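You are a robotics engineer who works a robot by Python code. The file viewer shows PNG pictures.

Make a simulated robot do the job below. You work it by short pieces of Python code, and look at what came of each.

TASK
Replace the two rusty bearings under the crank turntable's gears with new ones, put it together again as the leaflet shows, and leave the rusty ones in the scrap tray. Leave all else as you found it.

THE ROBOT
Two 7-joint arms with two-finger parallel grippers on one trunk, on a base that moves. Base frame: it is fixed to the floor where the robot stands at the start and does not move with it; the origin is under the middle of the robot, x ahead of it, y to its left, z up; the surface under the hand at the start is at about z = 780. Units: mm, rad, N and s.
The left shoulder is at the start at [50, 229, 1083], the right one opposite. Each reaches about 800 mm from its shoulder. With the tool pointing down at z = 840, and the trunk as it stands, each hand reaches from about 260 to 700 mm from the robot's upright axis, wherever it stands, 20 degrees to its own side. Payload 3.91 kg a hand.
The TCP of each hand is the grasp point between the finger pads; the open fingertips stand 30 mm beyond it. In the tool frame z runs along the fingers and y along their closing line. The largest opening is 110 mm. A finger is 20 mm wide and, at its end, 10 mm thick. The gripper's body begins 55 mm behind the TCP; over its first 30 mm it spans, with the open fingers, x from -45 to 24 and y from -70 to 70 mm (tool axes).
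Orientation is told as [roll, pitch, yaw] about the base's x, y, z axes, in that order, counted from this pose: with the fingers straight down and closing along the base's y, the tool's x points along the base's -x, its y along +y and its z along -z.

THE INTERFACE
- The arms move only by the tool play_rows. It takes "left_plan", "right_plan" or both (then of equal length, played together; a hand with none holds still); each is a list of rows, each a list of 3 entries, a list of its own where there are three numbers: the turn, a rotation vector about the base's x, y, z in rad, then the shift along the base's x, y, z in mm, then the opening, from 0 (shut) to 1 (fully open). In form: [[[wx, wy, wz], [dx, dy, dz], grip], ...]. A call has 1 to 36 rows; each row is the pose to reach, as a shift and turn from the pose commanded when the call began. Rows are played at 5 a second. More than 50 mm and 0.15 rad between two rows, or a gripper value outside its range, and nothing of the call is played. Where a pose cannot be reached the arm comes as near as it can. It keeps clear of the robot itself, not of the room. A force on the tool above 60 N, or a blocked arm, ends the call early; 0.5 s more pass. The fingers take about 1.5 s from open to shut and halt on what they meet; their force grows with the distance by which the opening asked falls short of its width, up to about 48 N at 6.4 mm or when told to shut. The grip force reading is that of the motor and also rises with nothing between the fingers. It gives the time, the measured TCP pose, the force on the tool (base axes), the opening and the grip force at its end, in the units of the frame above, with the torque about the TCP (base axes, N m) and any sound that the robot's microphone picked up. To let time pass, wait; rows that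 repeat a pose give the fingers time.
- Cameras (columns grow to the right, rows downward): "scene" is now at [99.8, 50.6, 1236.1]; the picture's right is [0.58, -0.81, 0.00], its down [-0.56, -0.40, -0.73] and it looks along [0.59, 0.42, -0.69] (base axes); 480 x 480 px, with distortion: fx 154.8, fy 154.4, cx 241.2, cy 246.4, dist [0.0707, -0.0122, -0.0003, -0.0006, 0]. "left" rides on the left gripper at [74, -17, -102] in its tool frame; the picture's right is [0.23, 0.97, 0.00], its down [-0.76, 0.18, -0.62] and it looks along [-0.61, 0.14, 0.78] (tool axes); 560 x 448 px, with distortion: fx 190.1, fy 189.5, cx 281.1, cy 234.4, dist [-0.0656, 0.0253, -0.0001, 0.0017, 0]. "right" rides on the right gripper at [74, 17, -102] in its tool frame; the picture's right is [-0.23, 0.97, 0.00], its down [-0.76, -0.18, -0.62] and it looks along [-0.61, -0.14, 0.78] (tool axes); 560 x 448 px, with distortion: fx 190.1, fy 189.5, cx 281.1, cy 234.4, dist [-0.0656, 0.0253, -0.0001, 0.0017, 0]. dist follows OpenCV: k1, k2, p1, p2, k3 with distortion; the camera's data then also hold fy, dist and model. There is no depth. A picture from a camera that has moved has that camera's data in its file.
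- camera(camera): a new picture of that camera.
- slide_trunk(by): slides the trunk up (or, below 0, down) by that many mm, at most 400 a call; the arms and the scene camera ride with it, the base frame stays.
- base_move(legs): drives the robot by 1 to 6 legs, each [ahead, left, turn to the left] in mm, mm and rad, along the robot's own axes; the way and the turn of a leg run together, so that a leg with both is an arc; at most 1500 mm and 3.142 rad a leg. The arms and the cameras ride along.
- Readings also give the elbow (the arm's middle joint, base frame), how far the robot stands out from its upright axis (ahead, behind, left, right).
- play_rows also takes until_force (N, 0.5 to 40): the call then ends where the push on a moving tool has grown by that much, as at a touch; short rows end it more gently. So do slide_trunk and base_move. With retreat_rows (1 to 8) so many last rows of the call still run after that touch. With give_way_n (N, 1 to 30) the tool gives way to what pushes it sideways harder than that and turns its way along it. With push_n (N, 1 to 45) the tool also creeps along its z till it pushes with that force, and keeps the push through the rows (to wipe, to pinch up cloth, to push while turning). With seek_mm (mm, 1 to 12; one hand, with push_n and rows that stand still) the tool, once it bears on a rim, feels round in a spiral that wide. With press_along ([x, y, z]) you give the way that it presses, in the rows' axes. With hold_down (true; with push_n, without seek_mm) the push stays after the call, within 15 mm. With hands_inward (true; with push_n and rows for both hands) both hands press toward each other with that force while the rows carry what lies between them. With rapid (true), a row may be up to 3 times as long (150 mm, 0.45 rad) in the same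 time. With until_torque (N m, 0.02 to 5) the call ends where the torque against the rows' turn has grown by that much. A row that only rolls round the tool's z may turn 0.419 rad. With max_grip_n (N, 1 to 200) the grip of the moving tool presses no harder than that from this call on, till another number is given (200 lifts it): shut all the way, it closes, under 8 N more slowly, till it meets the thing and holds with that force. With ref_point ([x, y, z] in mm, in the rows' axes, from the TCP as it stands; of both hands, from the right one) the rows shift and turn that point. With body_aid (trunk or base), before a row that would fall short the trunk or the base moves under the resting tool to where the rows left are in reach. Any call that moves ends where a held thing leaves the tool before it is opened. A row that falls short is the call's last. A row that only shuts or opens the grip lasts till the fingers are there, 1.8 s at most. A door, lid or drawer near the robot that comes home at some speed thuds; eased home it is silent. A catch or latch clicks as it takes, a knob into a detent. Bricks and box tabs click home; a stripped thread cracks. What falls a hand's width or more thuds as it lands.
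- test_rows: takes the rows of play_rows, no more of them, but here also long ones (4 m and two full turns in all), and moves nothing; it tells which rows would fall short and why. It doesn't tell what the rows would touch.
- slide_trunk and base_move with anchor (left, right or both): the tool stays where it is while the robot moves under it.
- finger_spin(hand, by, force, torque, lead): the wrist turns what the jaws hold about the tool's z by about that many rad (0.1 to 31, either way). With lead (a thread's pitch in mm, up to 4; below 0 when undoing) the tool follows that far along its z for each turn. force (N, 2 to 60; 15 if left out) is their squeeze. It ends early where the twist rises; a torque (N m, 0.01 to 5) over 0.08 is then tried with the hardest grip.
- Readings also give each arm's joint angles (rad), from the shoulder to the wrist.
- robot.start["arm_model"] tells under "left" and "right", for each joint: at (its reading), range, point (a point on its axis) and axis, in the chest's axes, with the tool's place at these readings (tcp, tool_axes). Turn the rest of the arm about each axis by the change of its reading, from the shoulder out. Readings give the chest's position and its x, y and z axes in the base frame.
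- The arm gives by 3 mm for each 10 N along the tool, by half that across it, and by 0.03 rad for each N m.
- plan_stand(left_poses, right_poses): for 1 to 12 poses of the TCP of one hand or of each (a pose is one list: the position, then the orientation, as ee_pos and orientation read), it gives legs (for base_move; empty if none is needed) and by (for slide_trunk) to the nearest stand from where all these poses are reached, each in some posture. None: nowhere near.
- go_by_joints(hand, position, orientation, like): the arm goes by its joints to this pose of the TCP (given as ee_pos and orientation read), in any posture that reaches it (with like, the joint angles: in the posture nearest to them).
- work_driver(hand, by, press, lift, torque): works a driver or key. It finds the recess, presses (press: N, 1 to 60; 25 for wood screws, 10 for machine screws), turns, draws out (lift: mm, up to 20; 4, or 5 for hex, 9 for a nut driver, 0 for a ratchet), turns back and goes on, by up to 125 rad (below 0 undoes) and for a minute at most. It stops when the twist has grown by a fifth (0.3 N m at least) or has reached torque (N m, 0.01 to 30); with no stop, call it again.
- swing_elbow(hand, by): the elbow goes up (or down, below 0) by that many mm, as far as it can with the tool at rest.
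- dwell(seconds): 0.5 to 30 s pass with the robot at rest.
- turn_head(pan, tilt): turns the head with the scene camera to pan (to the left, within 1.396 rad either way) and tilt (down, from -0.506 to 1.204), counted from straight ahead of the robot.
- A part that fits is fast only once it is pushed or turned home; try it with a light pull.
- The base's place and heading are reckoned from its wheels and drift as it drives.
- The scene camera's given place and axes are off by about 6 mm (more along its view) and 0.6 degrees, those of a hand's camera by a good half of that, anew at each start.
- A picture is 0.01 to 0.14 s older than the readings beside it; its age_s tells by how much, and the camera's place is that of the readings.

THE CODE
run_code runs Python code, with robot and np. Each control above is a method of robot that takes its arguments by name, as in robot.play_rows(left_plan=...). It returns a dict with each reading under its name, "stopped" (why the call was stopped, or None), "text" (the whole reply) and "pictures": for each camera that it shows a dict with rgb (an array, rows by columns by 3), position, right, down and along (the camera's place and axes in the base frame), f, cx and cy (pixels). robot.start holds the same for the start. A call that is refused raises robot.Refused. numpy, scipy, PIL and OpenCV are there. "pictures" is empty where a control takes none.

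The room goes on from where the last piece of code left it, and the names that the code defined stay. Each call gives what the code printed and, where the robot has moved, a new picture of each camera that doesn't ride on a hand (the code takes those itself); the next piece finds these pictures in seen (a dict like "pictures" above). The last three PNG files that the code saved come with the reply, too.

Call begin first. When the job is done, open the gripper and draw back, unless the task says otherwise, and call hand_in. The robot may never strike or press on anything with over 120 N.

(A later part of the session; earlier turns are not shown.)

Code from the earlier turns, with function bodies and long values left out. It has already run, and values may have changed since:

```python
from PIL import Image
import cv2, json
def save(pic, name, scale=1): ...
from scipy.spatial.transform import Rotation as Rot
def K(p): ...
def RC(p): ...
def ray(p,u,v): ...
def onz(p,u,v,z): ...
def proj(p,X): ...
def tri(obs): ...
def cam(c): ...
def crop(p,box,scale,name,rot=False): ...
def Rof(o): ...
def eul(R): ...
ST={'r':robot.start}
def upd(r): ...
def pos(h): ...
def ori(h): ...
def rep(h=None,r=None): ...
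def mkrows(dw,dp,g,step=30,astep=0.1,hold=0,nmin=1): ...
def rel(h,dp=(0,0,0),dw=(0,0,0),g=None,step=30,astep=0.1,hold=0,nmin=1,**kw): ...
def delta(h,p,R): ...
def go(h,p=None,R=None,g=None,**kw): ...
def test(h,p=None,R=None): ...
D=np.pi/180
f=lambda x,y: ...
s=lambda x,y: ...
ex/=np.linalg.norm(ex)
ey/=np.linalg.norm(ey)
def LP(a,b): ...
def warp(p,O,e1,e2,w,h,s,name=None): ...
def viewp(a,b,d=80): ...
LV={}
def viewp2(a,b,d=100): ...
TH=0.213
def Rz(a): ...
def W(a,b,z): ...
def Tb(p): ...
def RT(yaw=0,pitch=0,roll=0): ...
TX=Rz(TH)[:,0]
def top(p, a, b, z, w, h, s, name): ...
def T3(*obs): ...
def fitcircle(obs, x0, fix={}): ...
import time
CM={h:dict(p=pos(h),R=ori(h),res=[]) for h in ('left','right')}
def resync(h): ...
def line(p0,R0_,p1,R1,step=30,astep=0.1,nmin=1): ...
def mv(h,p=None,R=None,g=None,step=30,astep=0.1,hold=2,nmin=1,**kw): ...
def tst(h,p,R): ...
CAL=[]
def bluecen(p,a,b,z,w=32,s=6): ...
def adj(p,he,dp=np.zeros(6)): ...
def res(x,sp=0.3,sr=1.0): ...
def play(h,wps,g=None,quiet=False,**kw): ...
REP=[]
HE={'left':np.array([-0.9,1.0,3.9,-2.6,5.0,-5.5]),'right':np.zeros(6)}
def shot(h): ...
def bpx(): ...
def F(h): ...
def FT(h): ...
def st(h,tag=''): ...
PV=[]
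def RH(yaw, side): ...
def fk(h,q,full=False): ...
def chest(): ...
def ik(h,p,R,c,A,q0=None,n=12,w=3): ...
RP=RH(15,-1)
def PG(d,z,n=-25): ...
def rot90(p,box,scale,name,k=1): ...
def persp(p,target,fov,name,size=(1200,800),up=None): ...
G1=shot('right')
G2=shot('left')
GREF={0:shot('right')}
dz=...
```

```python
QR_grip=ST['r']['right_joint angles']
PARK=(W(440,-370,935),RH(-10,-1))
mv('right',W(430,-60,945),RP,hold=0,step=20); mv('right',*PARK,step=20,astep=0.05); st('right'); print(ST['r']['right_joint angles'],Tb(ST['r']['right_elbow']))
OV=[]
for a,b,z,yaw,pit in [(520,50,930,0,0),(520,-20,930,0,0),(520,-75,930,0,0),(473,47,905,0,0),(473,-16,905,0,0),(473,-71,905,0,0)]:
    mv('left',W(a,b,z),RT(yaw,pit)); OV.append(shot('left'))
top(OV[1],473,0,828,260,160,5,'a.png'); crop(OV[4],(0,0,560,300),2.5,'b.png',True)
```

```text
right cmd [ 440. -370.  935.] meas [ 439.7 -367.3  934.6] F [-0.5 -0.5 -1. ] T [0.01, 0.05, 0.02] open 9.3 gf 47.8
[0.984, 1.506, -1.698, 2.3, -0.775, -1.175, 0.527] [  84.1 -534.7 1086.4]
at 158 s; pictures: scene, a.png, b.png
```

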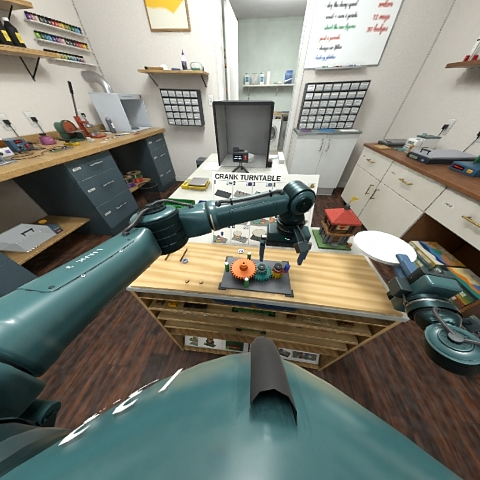

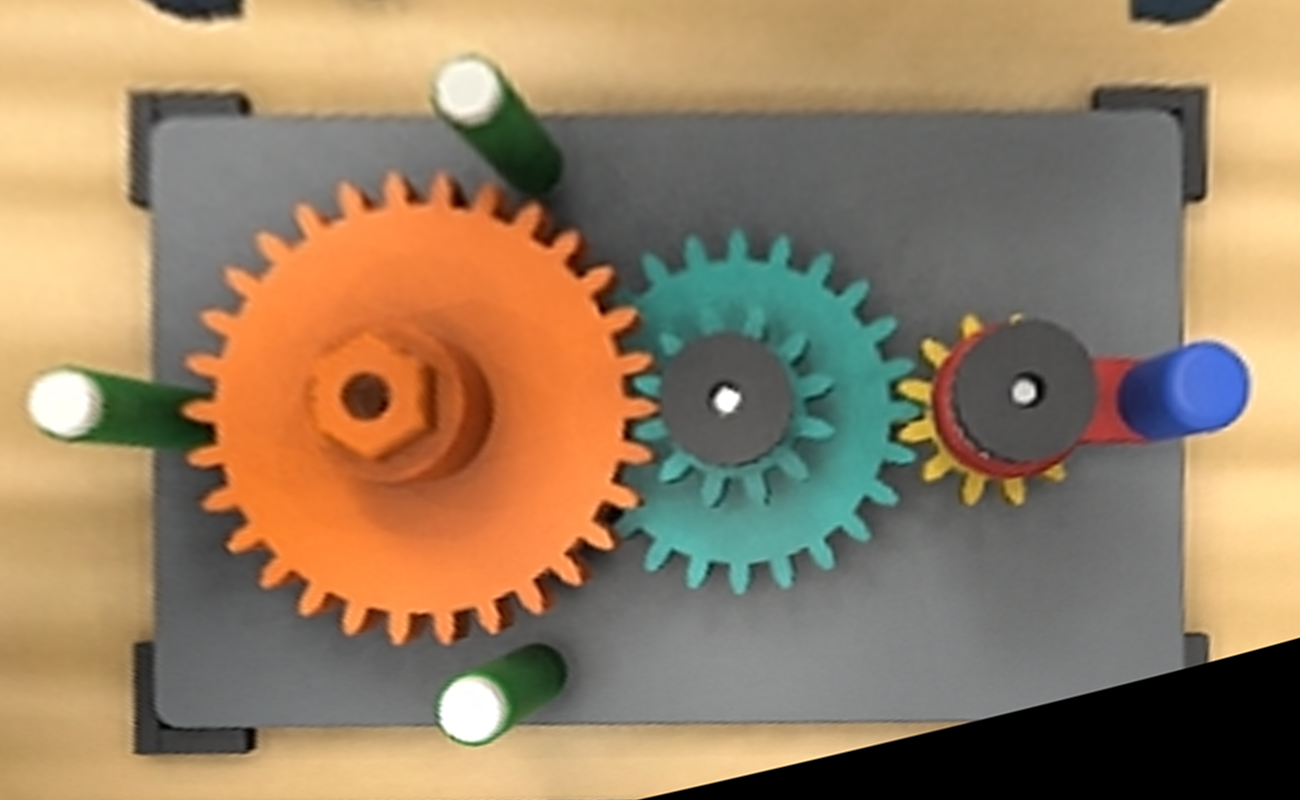

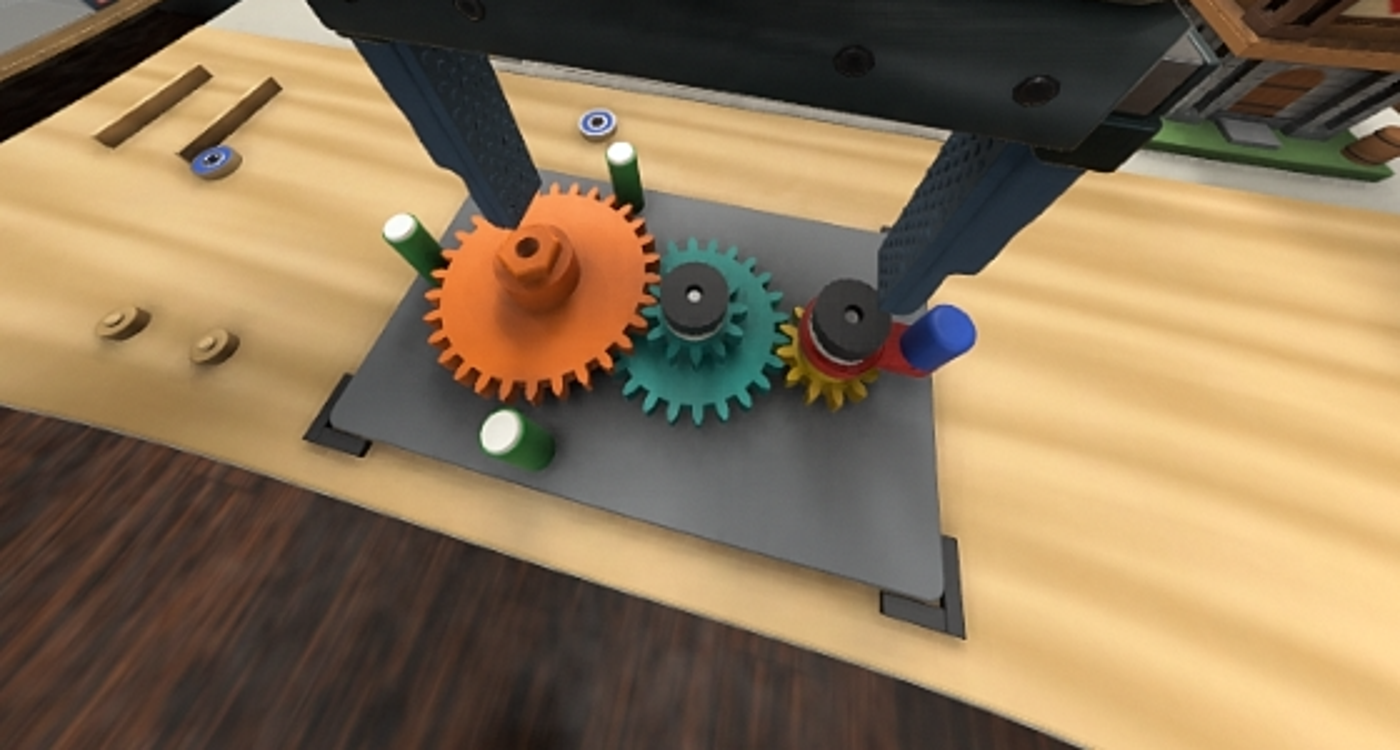

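```python
def grid(im,s,c=None,step=5,col=(255,255,0)):
    im=im.copy(); h,w=im.shape[:2]; cx,cy=w//2,h//2
    cv2.line(im,(cx,0),(cx,h),col,1); cv2.line(im,(0,cy),(w,cy),col,1); return im
rows=[]
for a,b,z in [(473,46.5,852),(473,-16.5,843),(473,-70.5,852)]:
    rows.append(np.hstack([grid(top(c,a,b,z,40,40,6,None),6) for c in OV]))
Image.fromarray(np.vstack(rows)).save('a.png')
```

```text
at 158 s; pictures: a.png
```

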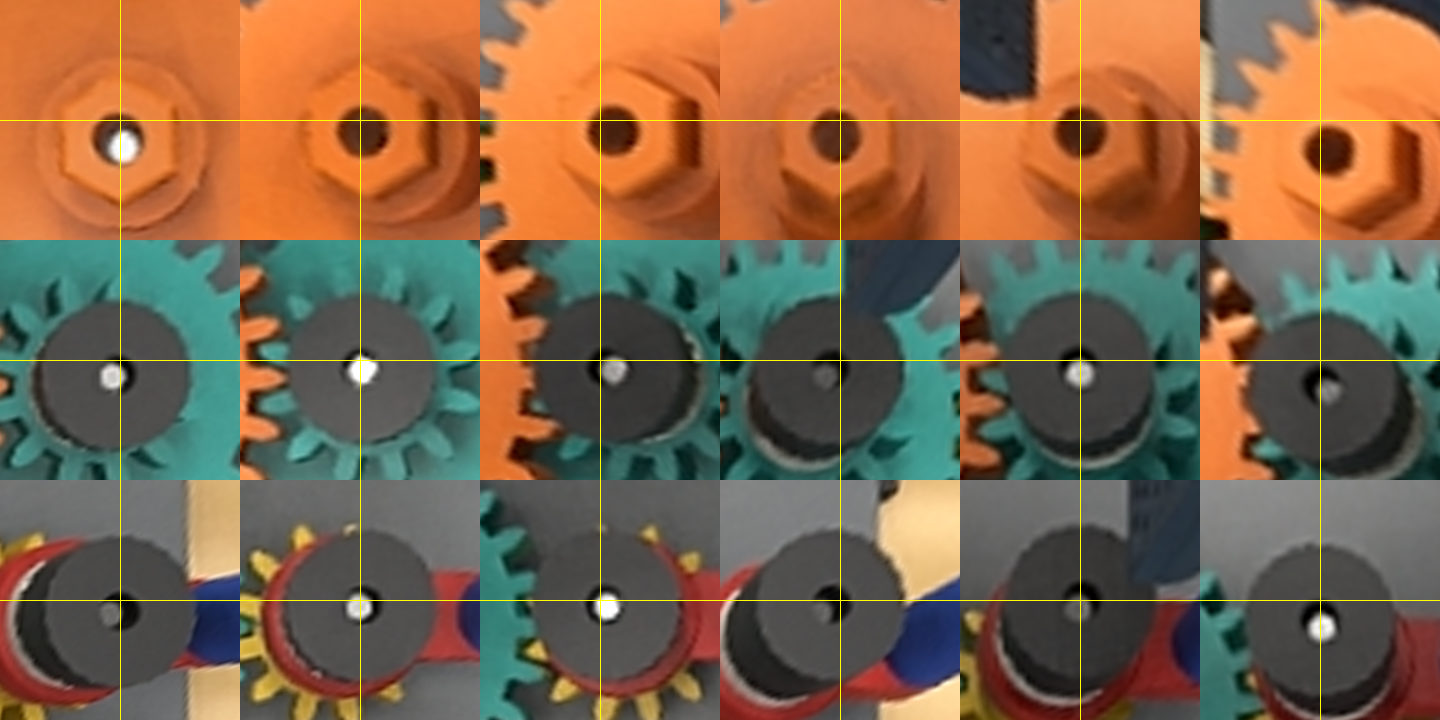

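```python
ALL=CAL+PV+OV
tc_p=np.mean([c['mR'].T@(c['pos0']-c['mp']) for c in ALL],0)
tc_R=Rot.from_matrix([c['mR'].T@c['RC0'] for c in ALL]).mean().as_matrix()
print(np.round(tc_p,2).tolist(),np.round(tc_R.T,4).tolist())
tc_p2=tc_p+tc_R@HE['left'][:3]; tc_R2=tc_R@Rot.from_rotvec(HE['left'][3:]/1000).as_matrix()
def tool_pic(p,cp=None,cR=None):
    q=dict(p); cp=p['cp'] if cp is None else cp; cR=p['cR'] if cR is None else cR
    q['position']=cp+cR@tc_p2; q['right'],q['down'],q['along']=(cR@tc_R2).T; return q
def tshot(): return tool_pic(shot('left'))
q=tool_pic(REP[0]); print(proj(q,W(503,282,798)),proj(q,W(503,282,799)))
from scipy.ndimage import map_coordinates, gaussian_filter
def findc(p,a,b,z,r,rng=4,arc=None,s=8,show=None,fitr=False):
    w=2*(r+rng+4); im=top(p,a,b,z,w,w,s,None); g=gaussian_filter(im.astype(float),(2,2,0))
    gy,gx=np.gradient(g,axis=(0,1))
    t=np.linspace(0,2*np.pi,90,endpoint=False) if arc is None else np.concatenate([np.linspace(u*D,v*D,40) for u,v in arc])
    def sc(x):
        rr=x[2] if len(x)>2 else r
        X=(w/2+x[0]+rr*np.cos(t))*s; Y=(w/2+x[1]-rr*np.sin(t))*s
        v=np.array([map_coordinates(gx[...,k],[Y,X],order=1)*np.cos(t)-map_coordinates(gy[...,k],[Y,X],order=1)*np.sin(t) for k in range(3)])
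        return -np.mean(np.sqrt(np.linalg.norm(v,axis=0)))
    G=np.arange(-rng,rng+.01,0.5); best=min(((sc((u,v)),u,v) for u in G for v in G))
    from scipy.optimize import minimize
    x0=[best[1],best[2]]+([r] if fitr else [])
    x=minimize(sc,x0,method='Nelder-Mead',options=dict(xatol=0.02,fatol=1e-4,initial_simplex=np.vstack([x0,np.array(x0)+0.3*np.eye(len(x0))]))).x
    rr=x[2] if fitr else r
    im=grid(im,s); cv2.circle(im,(int((w/2+x[0])*s),int((w/2+x[1])*s)),int(rr*s),(255,0,255),1)
    if show: Image.fromarray(im).save(show)
    return np.array([a-x[1],b-x[0],rr]),im
for c in OV:
    q=tool_pic(c); print(findc(q,471,46.5,852,4.2,fitr=True)[0],findc(q,471,-16.5,843,12.5,fitr=True)[0],findc(q,471,-70.5,852,12.5,fitr=True)[0])
mv('left',W(471,46,905),RT(0),g=0.42); q=tshot(); print(findc(q,471,46.5,852,4.2,fitr=True)[0]); top(q,471,46.5,852,100,100,8,'a.png');
```

```text
[73.97, -16.7, -101.78] [[0.2274, 0.9738, -0.0003], [-0.7616, 0.1776, -0.6232], [-0.6069, 0.142, 0.782]]
[[280.7 190.5]] [[280.7 191.1]]
[469.4  45.1   4.1] [470.  -17.2  12.4] [470.6 -71.5  12.5]
[467.7  42.4   4.2] [468.2 -19.   12.5] [468.9 -71.1  12.7]
[468.   41.8   4.2] [468.6 -19.7  12.6] [469.4 -72.6  12.5]
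[467.6  47.    4.3] [468.9 -15.3  12.4] [470.1 -69.6  12.5]
[468.4  46.    4.2] [469.7 -16.   12.4] [470.8 -69.9  12.5]
[469.5  46.5   4.1] [470.6 -15.2  12.5] [471.9 -69.2  12.6]
[469.8  48.1   4.2]
at 159 s; pictures: scene, a.png
```

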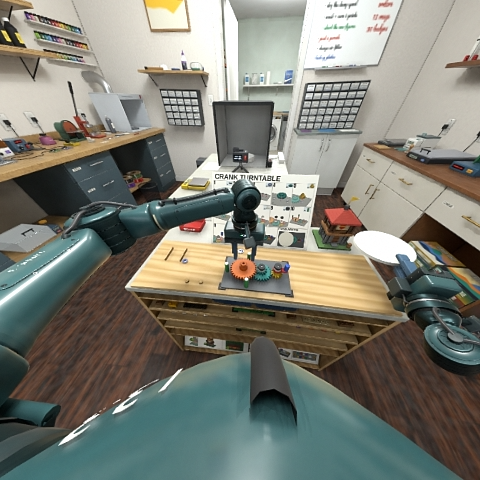

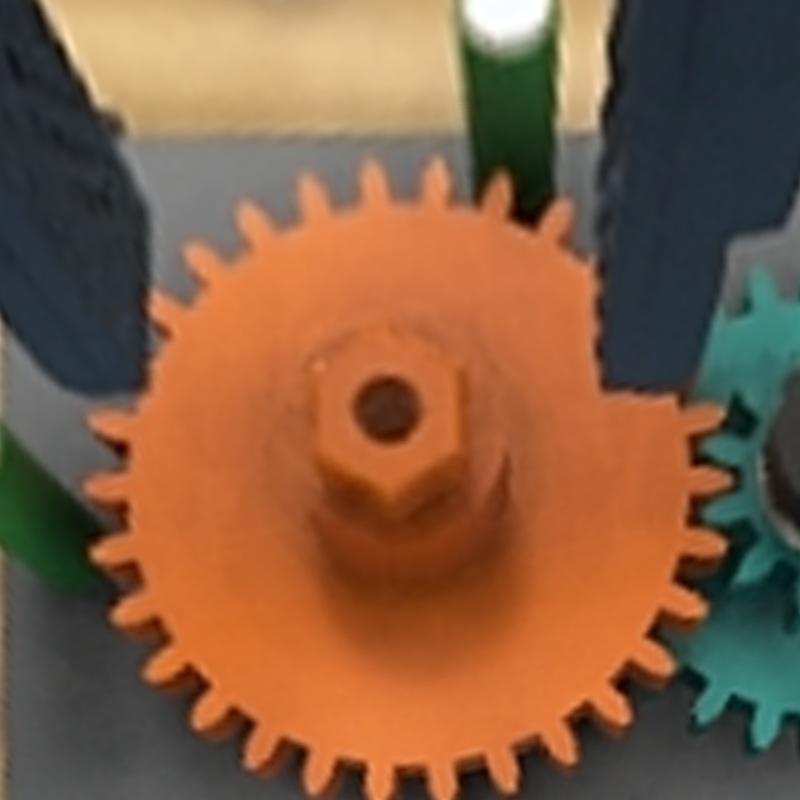

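```python
def C(h='left'): return Tb(CM[h]['p'])
def L(a=None,b=None,z=None,yaw=None,**kw):
    c=C(); p=W(c[0] if a is None else a,c[1] if b is None else b,c[2] if z is None else z)
    return mv('left',p,None if yaw is None else RT(yaw),**kw)
def relax(h='left',tol=1.2,n=4,k=4.0):
    for i in range(n):
        f_=FT(h)
        if np.linalg.norm(f_[:2])<tol: break
        d=np.clip(f_[:2]/k,-1.5,1.5); c=C(h); mv(h,W(c[0]+d[0],c[1]+d[1],c[2]),hold=4); st(h,'relax')
L(470,47,880,step=10); q=tshot(); e=findc(q,470,47,852,4.2)[0]; print(e)
L(e[0],e[1],863,step=6,hold=3); st('left'); q=tshot(); e=findc(q,470,47,852,4.2)[0]; print(e)
persp(q,W(470,47,845),110,'a.png',size=(900,700),up=TX);
```

```text
[468.5  48.1   4.2]
 left cmd [468.5  48.1 863. ] meas [468.   47.3 863.2] F [-0.3 -0.1  0. ] T [0.02, -0.01, -0.03] open 46.4 gf 0.1
[468.9  47.    4.2]
at 162 s; pictures: scene, a.png
```

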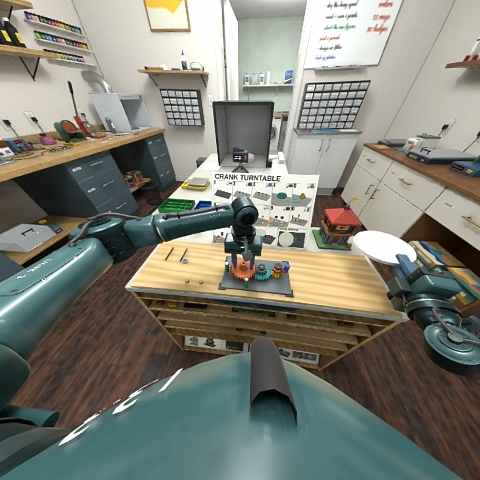

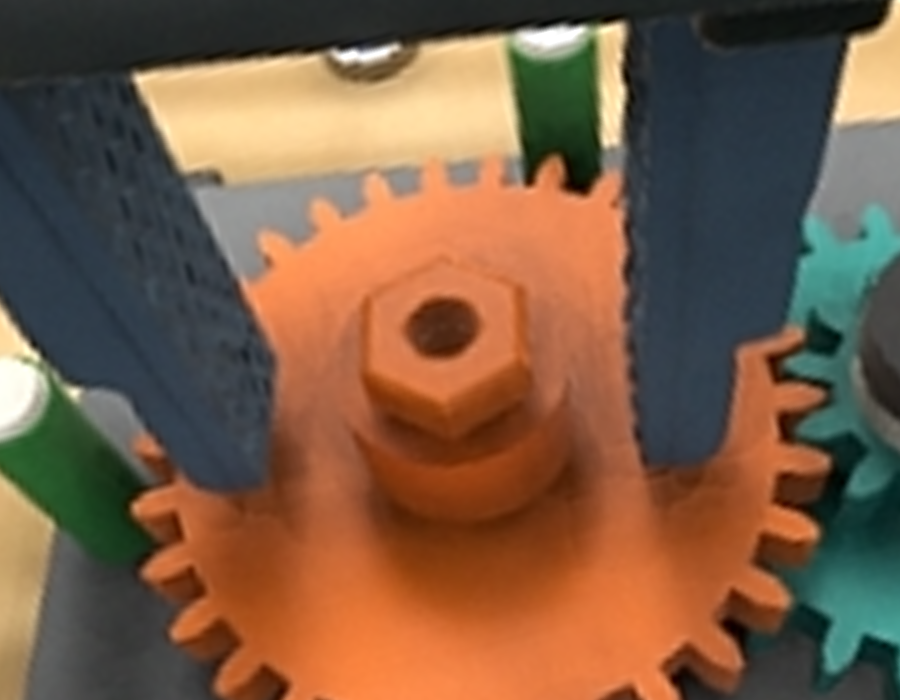

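```python
L(469,47,861,hold=2)
mv('left',g=0.0,hold=8,max_grip_n=30); st('left','grip'); relax()
REF={}
REF['orange']={'pose':C(),0:tshot()}
z0=C()[2]
for dz in (2,5,10,16,24,34,45):
    L(z=z0+dz,step=4,hold=3); st('left',dz); REF['orange'][dz]=tshot()
    if F('left')[2]<-6: break
persp(REF['orange'][dz],W(470,47,z0+dz-30),150,'a.png',size=(900,700),up=TX);
```

```text
grip left cmd [469.  47. 861.] meas [468.9  47.7 860.3] F [-0.7  0.6 -0.3] T [0.02, -0.01, 0.0] open 29.2 gf 27.5
2 left cmd [469.  47. 863.] meas [469.2  44.9 861.7] F [-0.2  1.4 -0.9] T [-0.01, 0.02, 0.0] open 29.2 gf 27.8
5 left cmd [469.  47. 866.] meas [468.9  44.5 867. ] F [-0.5  0.  -1.1] T [0.04, 0.02, 0.03] open 29.2 gf 27.9
10 left cmd [469.  47. 871.] meas [470.3  45.8 870.7] F [-0.   2.2 -1.4] T [0.05, 0.04, 0.0] open 29.2 gf 27.8
16 left cmd [469.  47. 877.] meas [468.4  45.2 877.2] F [-0.4 -0.1 -0.6] T [0.0, 0.01, 0.0] open 29.2 gf 27.6
24 left cmd [469.  47. 885.] meas [469.4  44.7 884.3] F [ 0.3  0.9 -1.1] T [0.01, -0.03, -0.01] open 29.2 gf 28.0
34 left cmd [469.  47. 895.] meas [469.5  45.8 895.4] F [ 0.   0.2 -0.9] T [0.0, 0.02, 0.03] open 29.2 gf 27.5
45 left cmd [469.  47. 906.] meas [469.7  45.7 906.4] F [-0.1  0.2 -0.4] T [-0.0, 0.03, 0.02] open 29.2 gf 27.1
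at 173 s; pictures: scene, a.png
```

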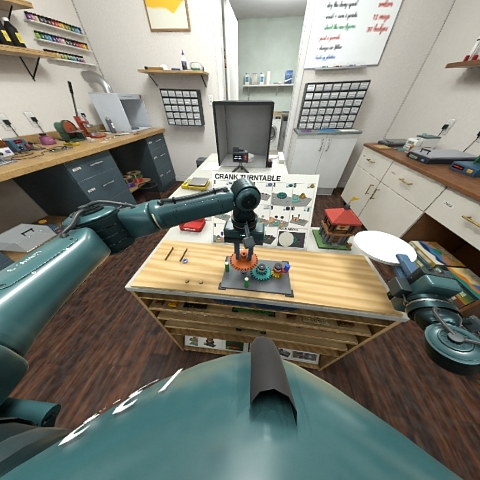

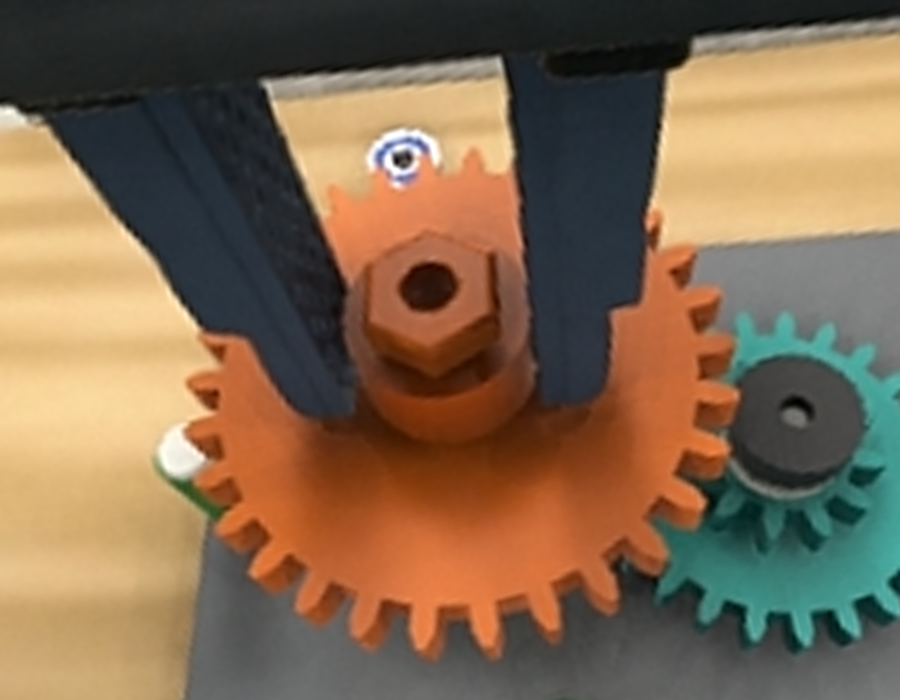

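```python
L(z=930,step=10); L(520,150,930,step=20); q=tshot(); crop(q,(0,0,560,300),2.5,'a.png',True); top(q,470,46,811,70,70,10,'b.png');
```

```text
at 176 s; pictures: scene, a.png, b.png
```

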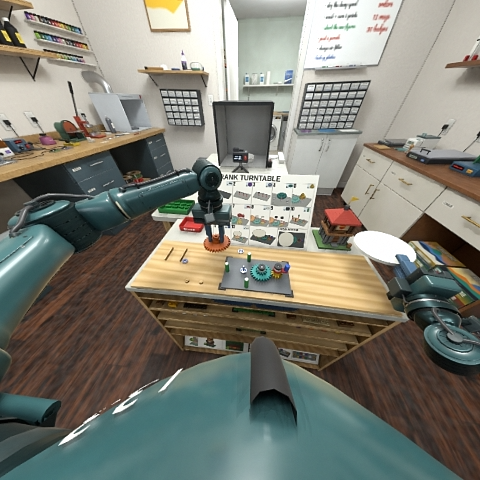

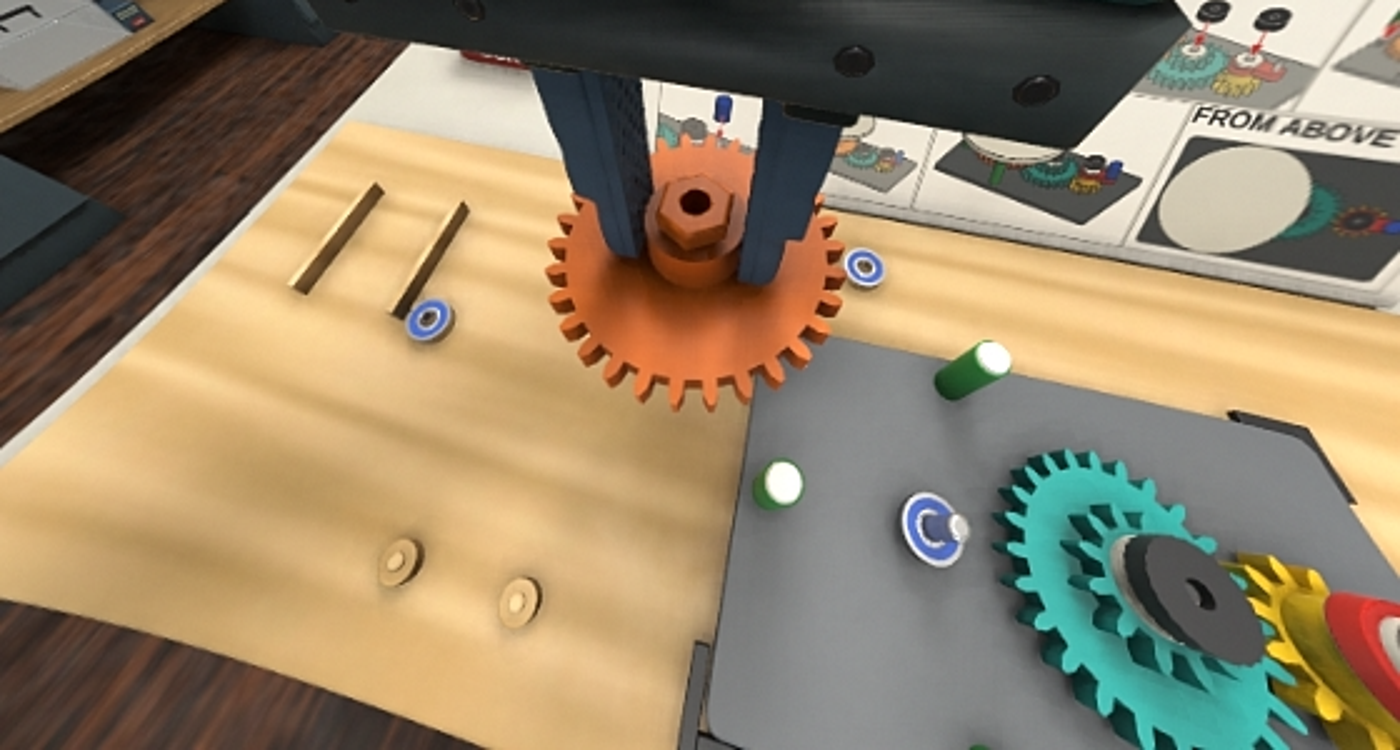

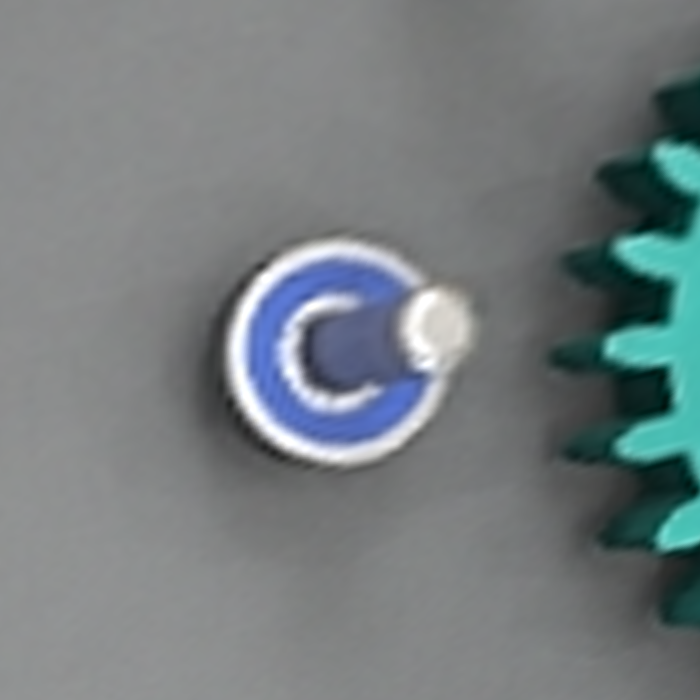

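```python
def down(z_from,z_to,dz=1.0,thr=2.5,h='left',verbose=True,hold=3):
    z=z_from
    while z>=z_to-1e-6:
        c=C(h); mv(h,W(c[0],c[1],z),hold=hold,step=6)
        if verbose: st(h)
        if F(h)[2]>thr: return True
        z-=dz
    return False
L(540,190,930,step=20); L(z=860,step=12)
down(854,843,1.5)
```

```text
left cmd [540. 190. 854.] meas [541.2 190.9 854.6] F [ 0.3 -1.  -0.8] T [0.01, 0.03, -0.03] open 29.2 gf 27.8
 left cmd [540.  190.  852.5] meas [540.8 189.5 852.9] F [-0.4  0.1 -1. ] T [0.0, -0.04, 0.02] open 29.2 gf 27.9
 left cmd [540. 190. 851.] meas [540.4 190.9 851.5] F [ 0.4 -0.2 -0.4] T [0.03, -0.03, 0.0] open 29.2 gf 27.4
 left cmd [540.  190.  849.5] meas [539.7 189.9 850.3] F [-0.3  0.1 -1.5] T [0.03, 0.03, 0.01] open 29.2 gf 27.7
 left cmd [540. 190. 848.] meas [540.3 190.1 847.4] F [ 0.1  0.7 -1.3] T [0.02, -0.0, -0.03] open 29.2 gf 27.5
 left cmd [540.  190.  846.5] meas [540.3 189.9 847.2] F [-0.4 -0.1  1. ] T [0.04, 0.01, 0.01] open 29.2 gf 27.5
 left cmd [540. 190. 845.] meas [540.3 189.7 847.2] F [-1.3  2.   3.4] T [0.16, 0.04, -0.01] open 29.2 gf 27.4
at 185 s; pictures: scene
```

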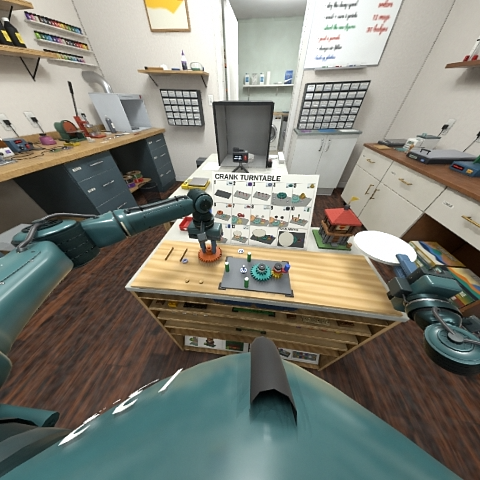

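```python
L(z=846.8); PUT={'orange':(C(),0)}; REF['orange']['put']=tshot()
mv('left',g=0.42,hold=5); REF['orange']['open']=tshot(); L(z=915,step=12); REF['orange']['above']=tshot()
print(findc(REF['orange']['open'],540,190,839,4.2)[0])
L(470,-16,915,g=0.36); L(z=890); q=tshot(); e=findc(q,470,-16,844,12.5)[0]; print(e)
L(e[0],e[1],878,step=6); q=tshot(); e=findc(q,470,-16,844,12.5)[0]; print(e)
L(e[0],e[1],865,step=5,hold=3); q=tshot(); e=findc(q,470,-16,844,12.5,fitr=True)[0]; print(e); st('left')
persp(q,W(470,-16,838),90,'a.png',size=(900,700),up=TX);
```

```text
[539.4 190.3   4.2]
[469.3 -15.7  12.5]
[469.9 -16.9  12.5]
[470.  -16.4  12.4]
 left cmd [469.9 -16.9 865. ] meas [469.7 -18.4 864.6] F [ 0.1  0.3 -0.2] T [0.01, 0.01, 0.02] open 39.2 gf 0.1
at 195 s; pictures: scene, a.png
```

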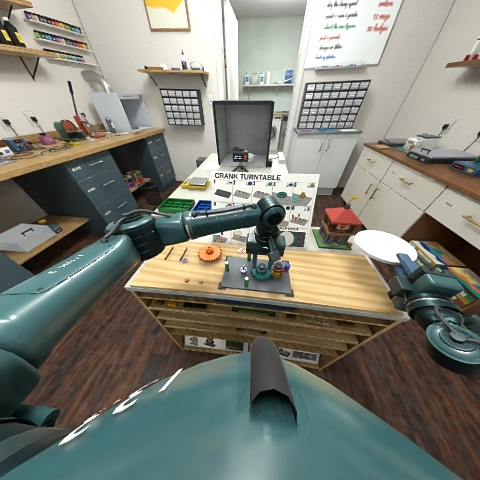

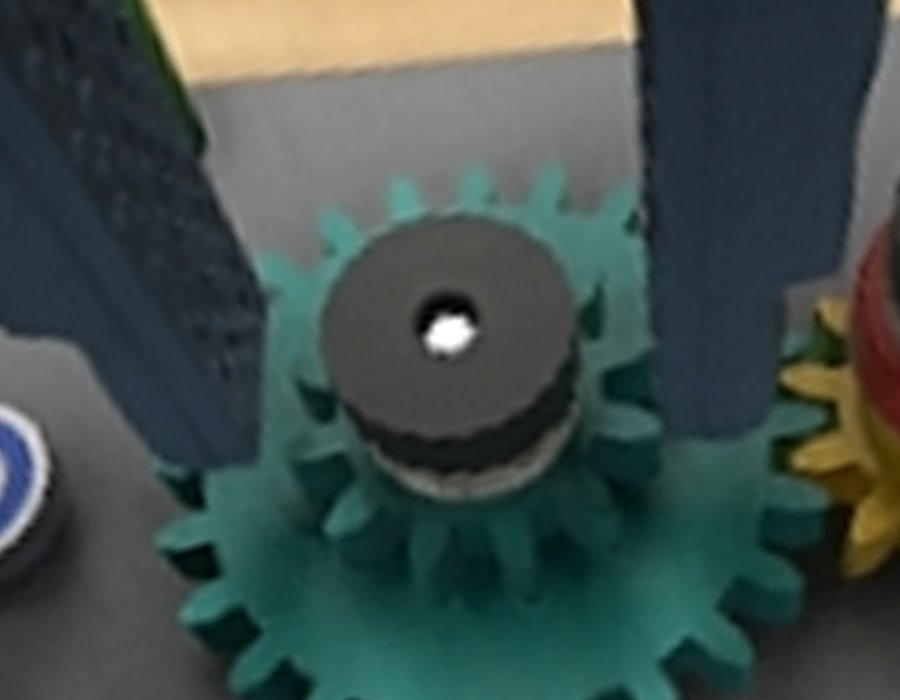

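```python
L(470,-16.4,864.5)
mv('left',g=0.0,hold=8,max_grip_n=30); st('left','grip'); relax()
REF['capT']={'pose':C(),0:tshot()}; z0=C()[2]
for dz in (1,2,3,4):
    L(z=z0+dz,hold=4); st('left',dz)
    if F('left')[2]<-5: break
L(z=z0,hold=3); st('left')
```

```text
grip left cmd [470.  -16.4 864.5] meas [469.9 -18.1 864.7] F [-0.1 -0.8  0.7] T [0.02, -0.0, -0.03] open 24.5 gf 27.1
1 left cmd [470.  -16.4 865.5] meas [470.6 -17.  864.4] F [-1.9  0.3 -2.7] T [-0.0, 0.04, 0.01] open 24.5 gf 27.3
2 left cmd [470.  -16.4 866.5] meas [471.  -16.1 865.4] F [-0.1 -0.1 -3.7] T [-0.02, -0.01, -0.04] open 24.5 gf 27.2
3 left cmd [470.  -16.4 867.5] meas [471.2 -16.3 865.9] F [-0.2  0.2 -4.5] T [-0.05, -0.01, 0.01] open 24.5 gf 27.2
4 left cmd [470.  -16.4 868.5] meas [470.  -17.  867.2] F [ 0.1 -0.2 -4.2] T [-0.07, 0.01, 0.01] open 24.5 gf 27.0
 left cmd [470.  -16.4 864.5] meas [469.7 -17.  865.5] F [-0.1  0.2  0.8] T [-0.02, 0.01, 0.03] open 24.5 gf 27.7
at 203 s; pictures: scene
```

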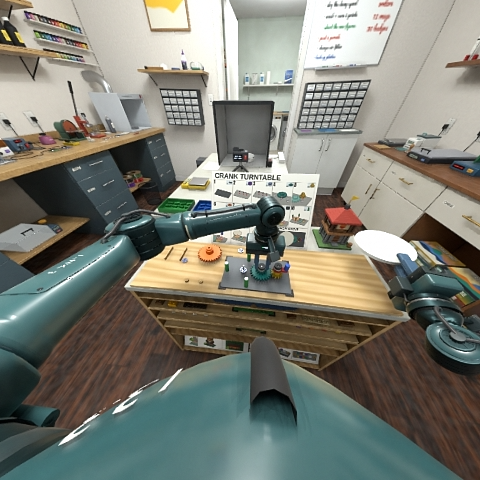

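```python
qa=tshot()
for yaw in (3,6,10,20,40):
    L(yaw=yaw,hold=3,astep=0.06); st('left',yaw)
    if abs(ST['r']['left_wrist_torque'][2])>0.6: break
qb=tshot()
Image.fromarray(np.hstack([top(q_,470,-16,820,130,130,4,None) for q_ in (REF['capT'][0],qa,qb)])).save('a.png')
```

```text
3 left cmd [470.  -16.4 864.5] meas [470.2 -17.  865.5] F [-1.8 -0.   0.6] T [0.01, 0.05, -0.19] open 24.5 gf 27.3
6 left cmd [470.  -16.4 864.5] meas [470.7 -16.6 864.5] F [-0.1 -0.5  0.1] T [-0.03, 0.02, -0.11] open 24.3 gf 26.9
10 left cmd [470.  -16.4 864.5] meas [470.2 -16.6 864.5] F [-1.  -2.7  0.1] T [-0.03, 0.01, -0.13] open 23.9 gf 25.4
20 left cmd [470.  -16.4 864.5] meas [471.7 -16.9 865.2] F [-0.7  0.4  0.1] T [0.01, -0.01, -0.27] open 23.8 gf 25.1
40 left cmd [470.  -16.4 864.5] meas [471.8 -17.1 865.3] F [ 3.4 -0.1  0.5] T [0.03, 0.04, -0.12] open 24.0 gf 24.4
at 209 s; pictures: scene, a.png
```

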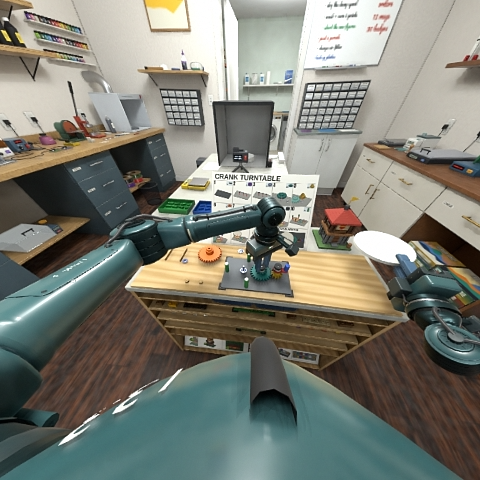

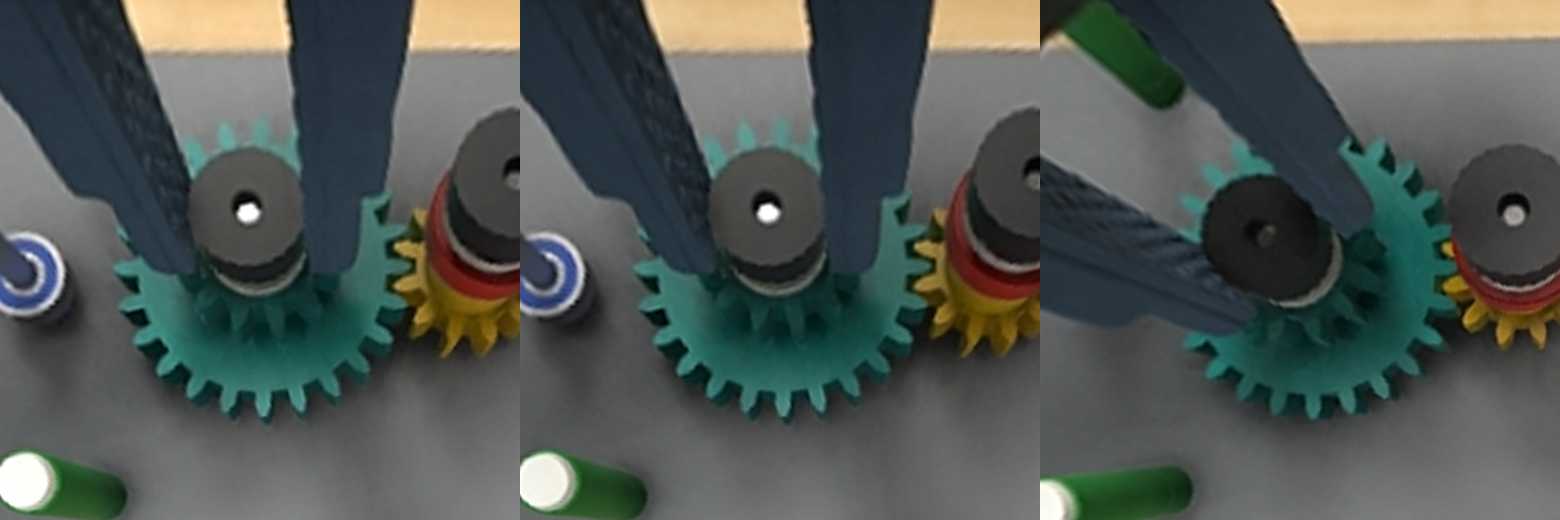

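```python
i1=warp(LV['a'],LP(230,60),ex,ey,90,55,12); i2=warp(LV['d'],LP(235,150),ex,ey,90,55,12); i3=warp(LV['c'],LP(90,150),ex,ey,90,55,12)
Image.fromarray(i1).save('a.png');Image.fromarray(i2).save('b.png');Image.fromarray(i3).save('c.png')
```

```text
at 209 s; pictures: a.png, b.png, c.png
```

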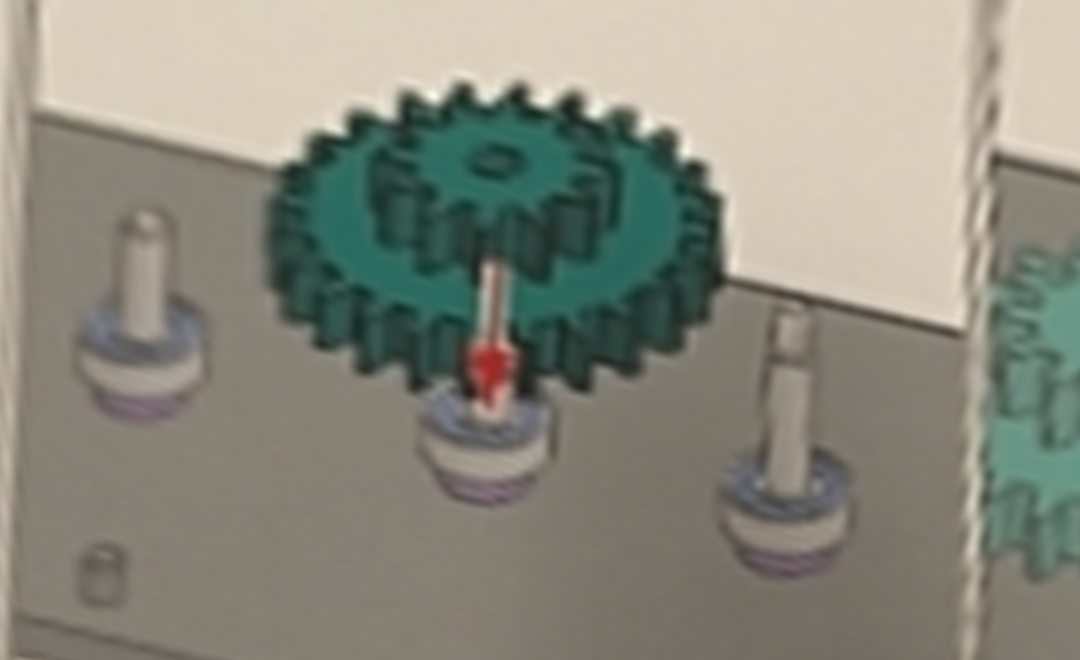

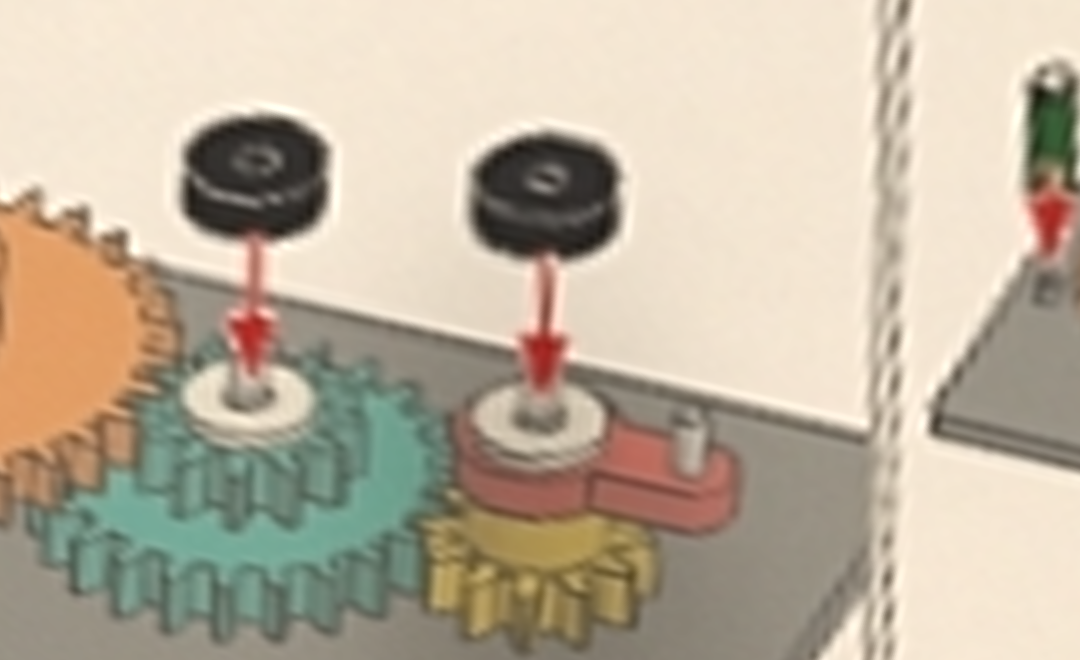

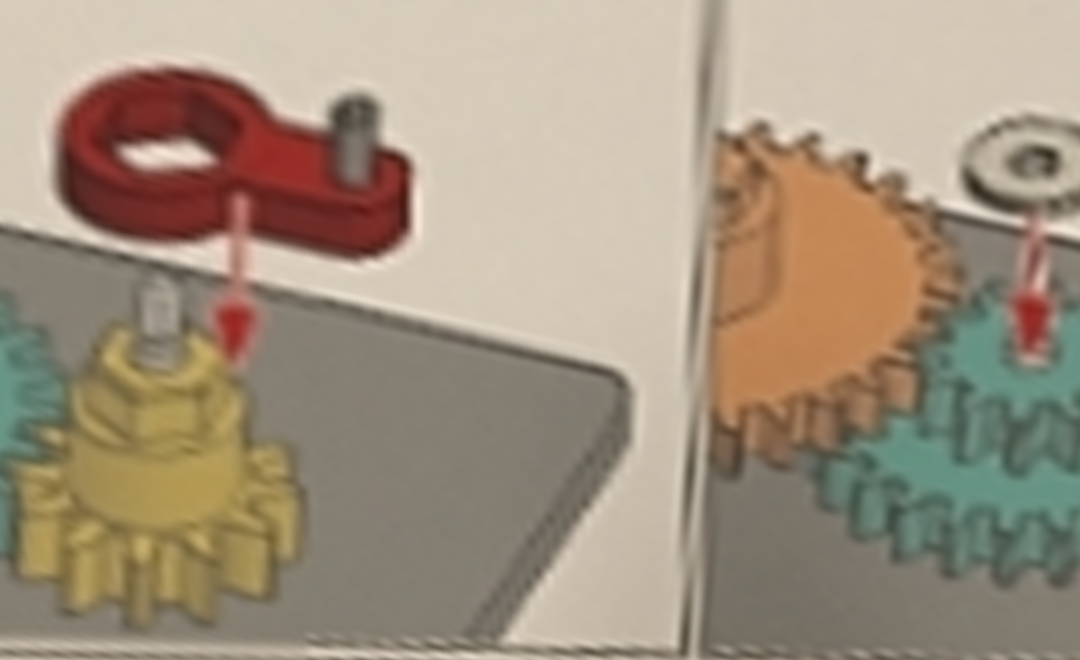

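```python
mv('left',g=0.3,hold=4); L(470,-16.4,864,yaw=0,astep=0.2); q=tshot(); e=findc(q,470,-16,844,12.5)[0]; print(e)
L(e[0],e[1],864)
mv('left',g=0.0,hold=8,max_grip_n=200); st('left','grip'); relax()
for yaw in (2,4,6,9,12,16,20,30,45):
    L(yaw=yaw,hold=2,astep=0.06); st('left',yaw)
    if abs(ST['r']['left_wrist_torque'][2])>0.8: break
```

```text
[468.9 -15.   12.5]
grip left cmd [468.9 -15.  864. ] meas [468.  -16.2 865.2] F [-0.9 -2.7 -0.7] T [-0.05, 0.02, 0.0] open 24.0 gf 47.6
relax left cmd [468.7 -15.6 864. ] meas [468.  -16.2 865.2] F [-0.5 -0.8  0. ] T [0.01, 0.03, 0.0] open 24.0 gf 48.6
2 left cmd [468.7 -15.6 864. ] meas [467.9 -16.3 865.2] F [ 0.1 -0.4  0.3] T [-0.01, 0.0, -0.08] open 24.0 gf 48.0
4 left cmd [468.7 -15.6 864. ] meas [468.  -16.3 865.2] F [-0.3  0.4  1.4] T [0.03, 0.03, -0.09] open 24.0 gf 47.9
6 left cmd [468.7 -15.6 864. ] meas [467.9 -16.3 865.2] F [ 0.2 -2.4  2.6] T [-0.0, -0.02, -0.02] open 24.0 gf 48.1
9 left cmd [468.7 -15.6 864. ] meas [467.9 -16.4 865.2] F [ 2.4 -1.1  1.2] T [0.09, -0.02, -0.02] open 24.0 gf 48.4
12 left cmd [468.7 -15.6 864. ] meas [468.  -16.4 865.2] F [-0.5 -3.1  2.4] T [0.06, -0.02, -0.03] open 24.0 gf 48.4
16 left cmd [468.7 -15.6 864. ] meas [468.1 -16.5 865.3] F [-0.1 -0.7  0.6] T [0.05, -0.01, -0.03] open 24.0 gf 48.4
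20 left cmd [468.7 -15.6 864. ] meas [468.1 -16.6 865.3] F [ 0.3 -2.2 -0.3] T [-0.06, -0.02, 0.0] open 24.0 gf 48.4
30 left cmd [468.7 -15.6 864. ] meas [468.1 -16.7 865.3] F [-0.6 -2.3  3.4] T [0.02, 0.01, -0.03] open 24.0 gf 48.7
45 left cmd [468.7 -15.6 864. ] meas [469.4 -18.  864.9] F [ 1.6 -3.   0. ] T [0.05, 0.07, -0.05] open 24.0 gf 47.9
at 224 s; pictures: scene
```

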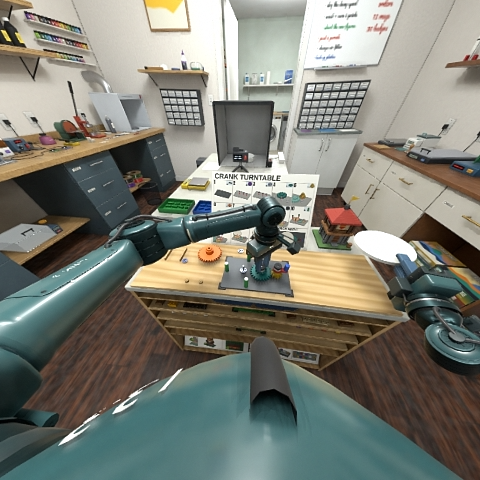

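```python
relax()
def spin(by,lead,force=20,torque=None):
    kw=dict(hand='left',by=by,force=force,lead=lead)
    if torque: kw['torque']=torque
    r=upd(robot.finger_spin(**kw))
    print([l for l in r['text'].split('\n') if not l.startswith(('left_','right_','trunk travel','robot x','stands out','chest','head pan','right joints allow'))], r['stopped'])
    resync('left'); st('left'); print('yaw',(r['left_orientation'][2]-TH)/D,r['left_orientation'],r['left_joint angles']); return r
r=spin(-6.28,-1.0)
q=tshot(); persp(q,W(470,-16,838),90,'a.png',size=(900,700),up=-CM['left']['R'][:,0]);
```

```text
relax left cmd [469.1 -16.4 864. ] meas [469.5 -18.1 865. ] F [ 0.  -0.8  0.7] T [0.05, 0.01, 0.01] open 24.0 gf 48.6
['time: 254.7', 'fingers rolled: -6.283', 'strokes: 3'] None
 left cmd [471.5 -16.8 866.7] meas [471.5 -16.8 866.7] F [-0.3 -0.6  0.4] T [0.01, 0.01, -0.01] open 38.2 gf 0.1
yaw 44.86259535874346 [0.006, -0.008, 0.996] [1.122, 0.068, -1.105, 1.395, 1.026, -1.881, 1.909]
at 255 s; pictures: scene, a.png
```

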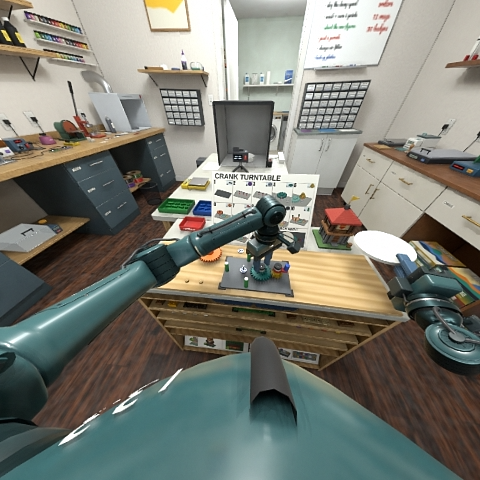

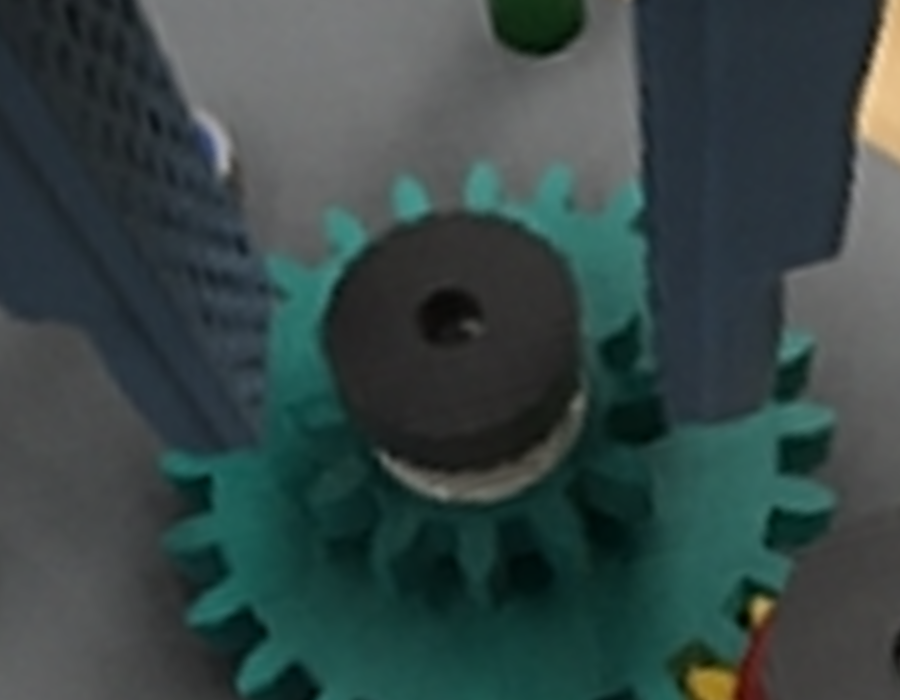

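```python
print(Tb(ST['r']['left_elbow']),ST['r']['chest position'])
t0=time.time()
r=spin(-18.85,-1.0); print(time.time()-t0)
q=tshot(); persp(q,W(470,-16,838),90,'a.png',size=(900,700),up=-CM['left']['R'][:,0]);
```

```text
[330.6 236.2 975.6] [0.4, 165.0, 1103.7]
['time: 322.8', 'fingers rolled: -16.406', 'strokes: 6'] None
 left cmd [471.9 -17.8 870.1] meas [471.9 -17.8 870.1] F [-0.1  0.3  0.6] T [-0.02, -0.01, 0.0] open 38.2 gf 0.0
yaw 85.5425988130319 [0.011, 0.003, 1.706] [0.99, -0.019, -0.89, 1.391, 0.803, -2.016, 2.503]
152.63614058494568
at 323 s; pictures: scene, a.png
```

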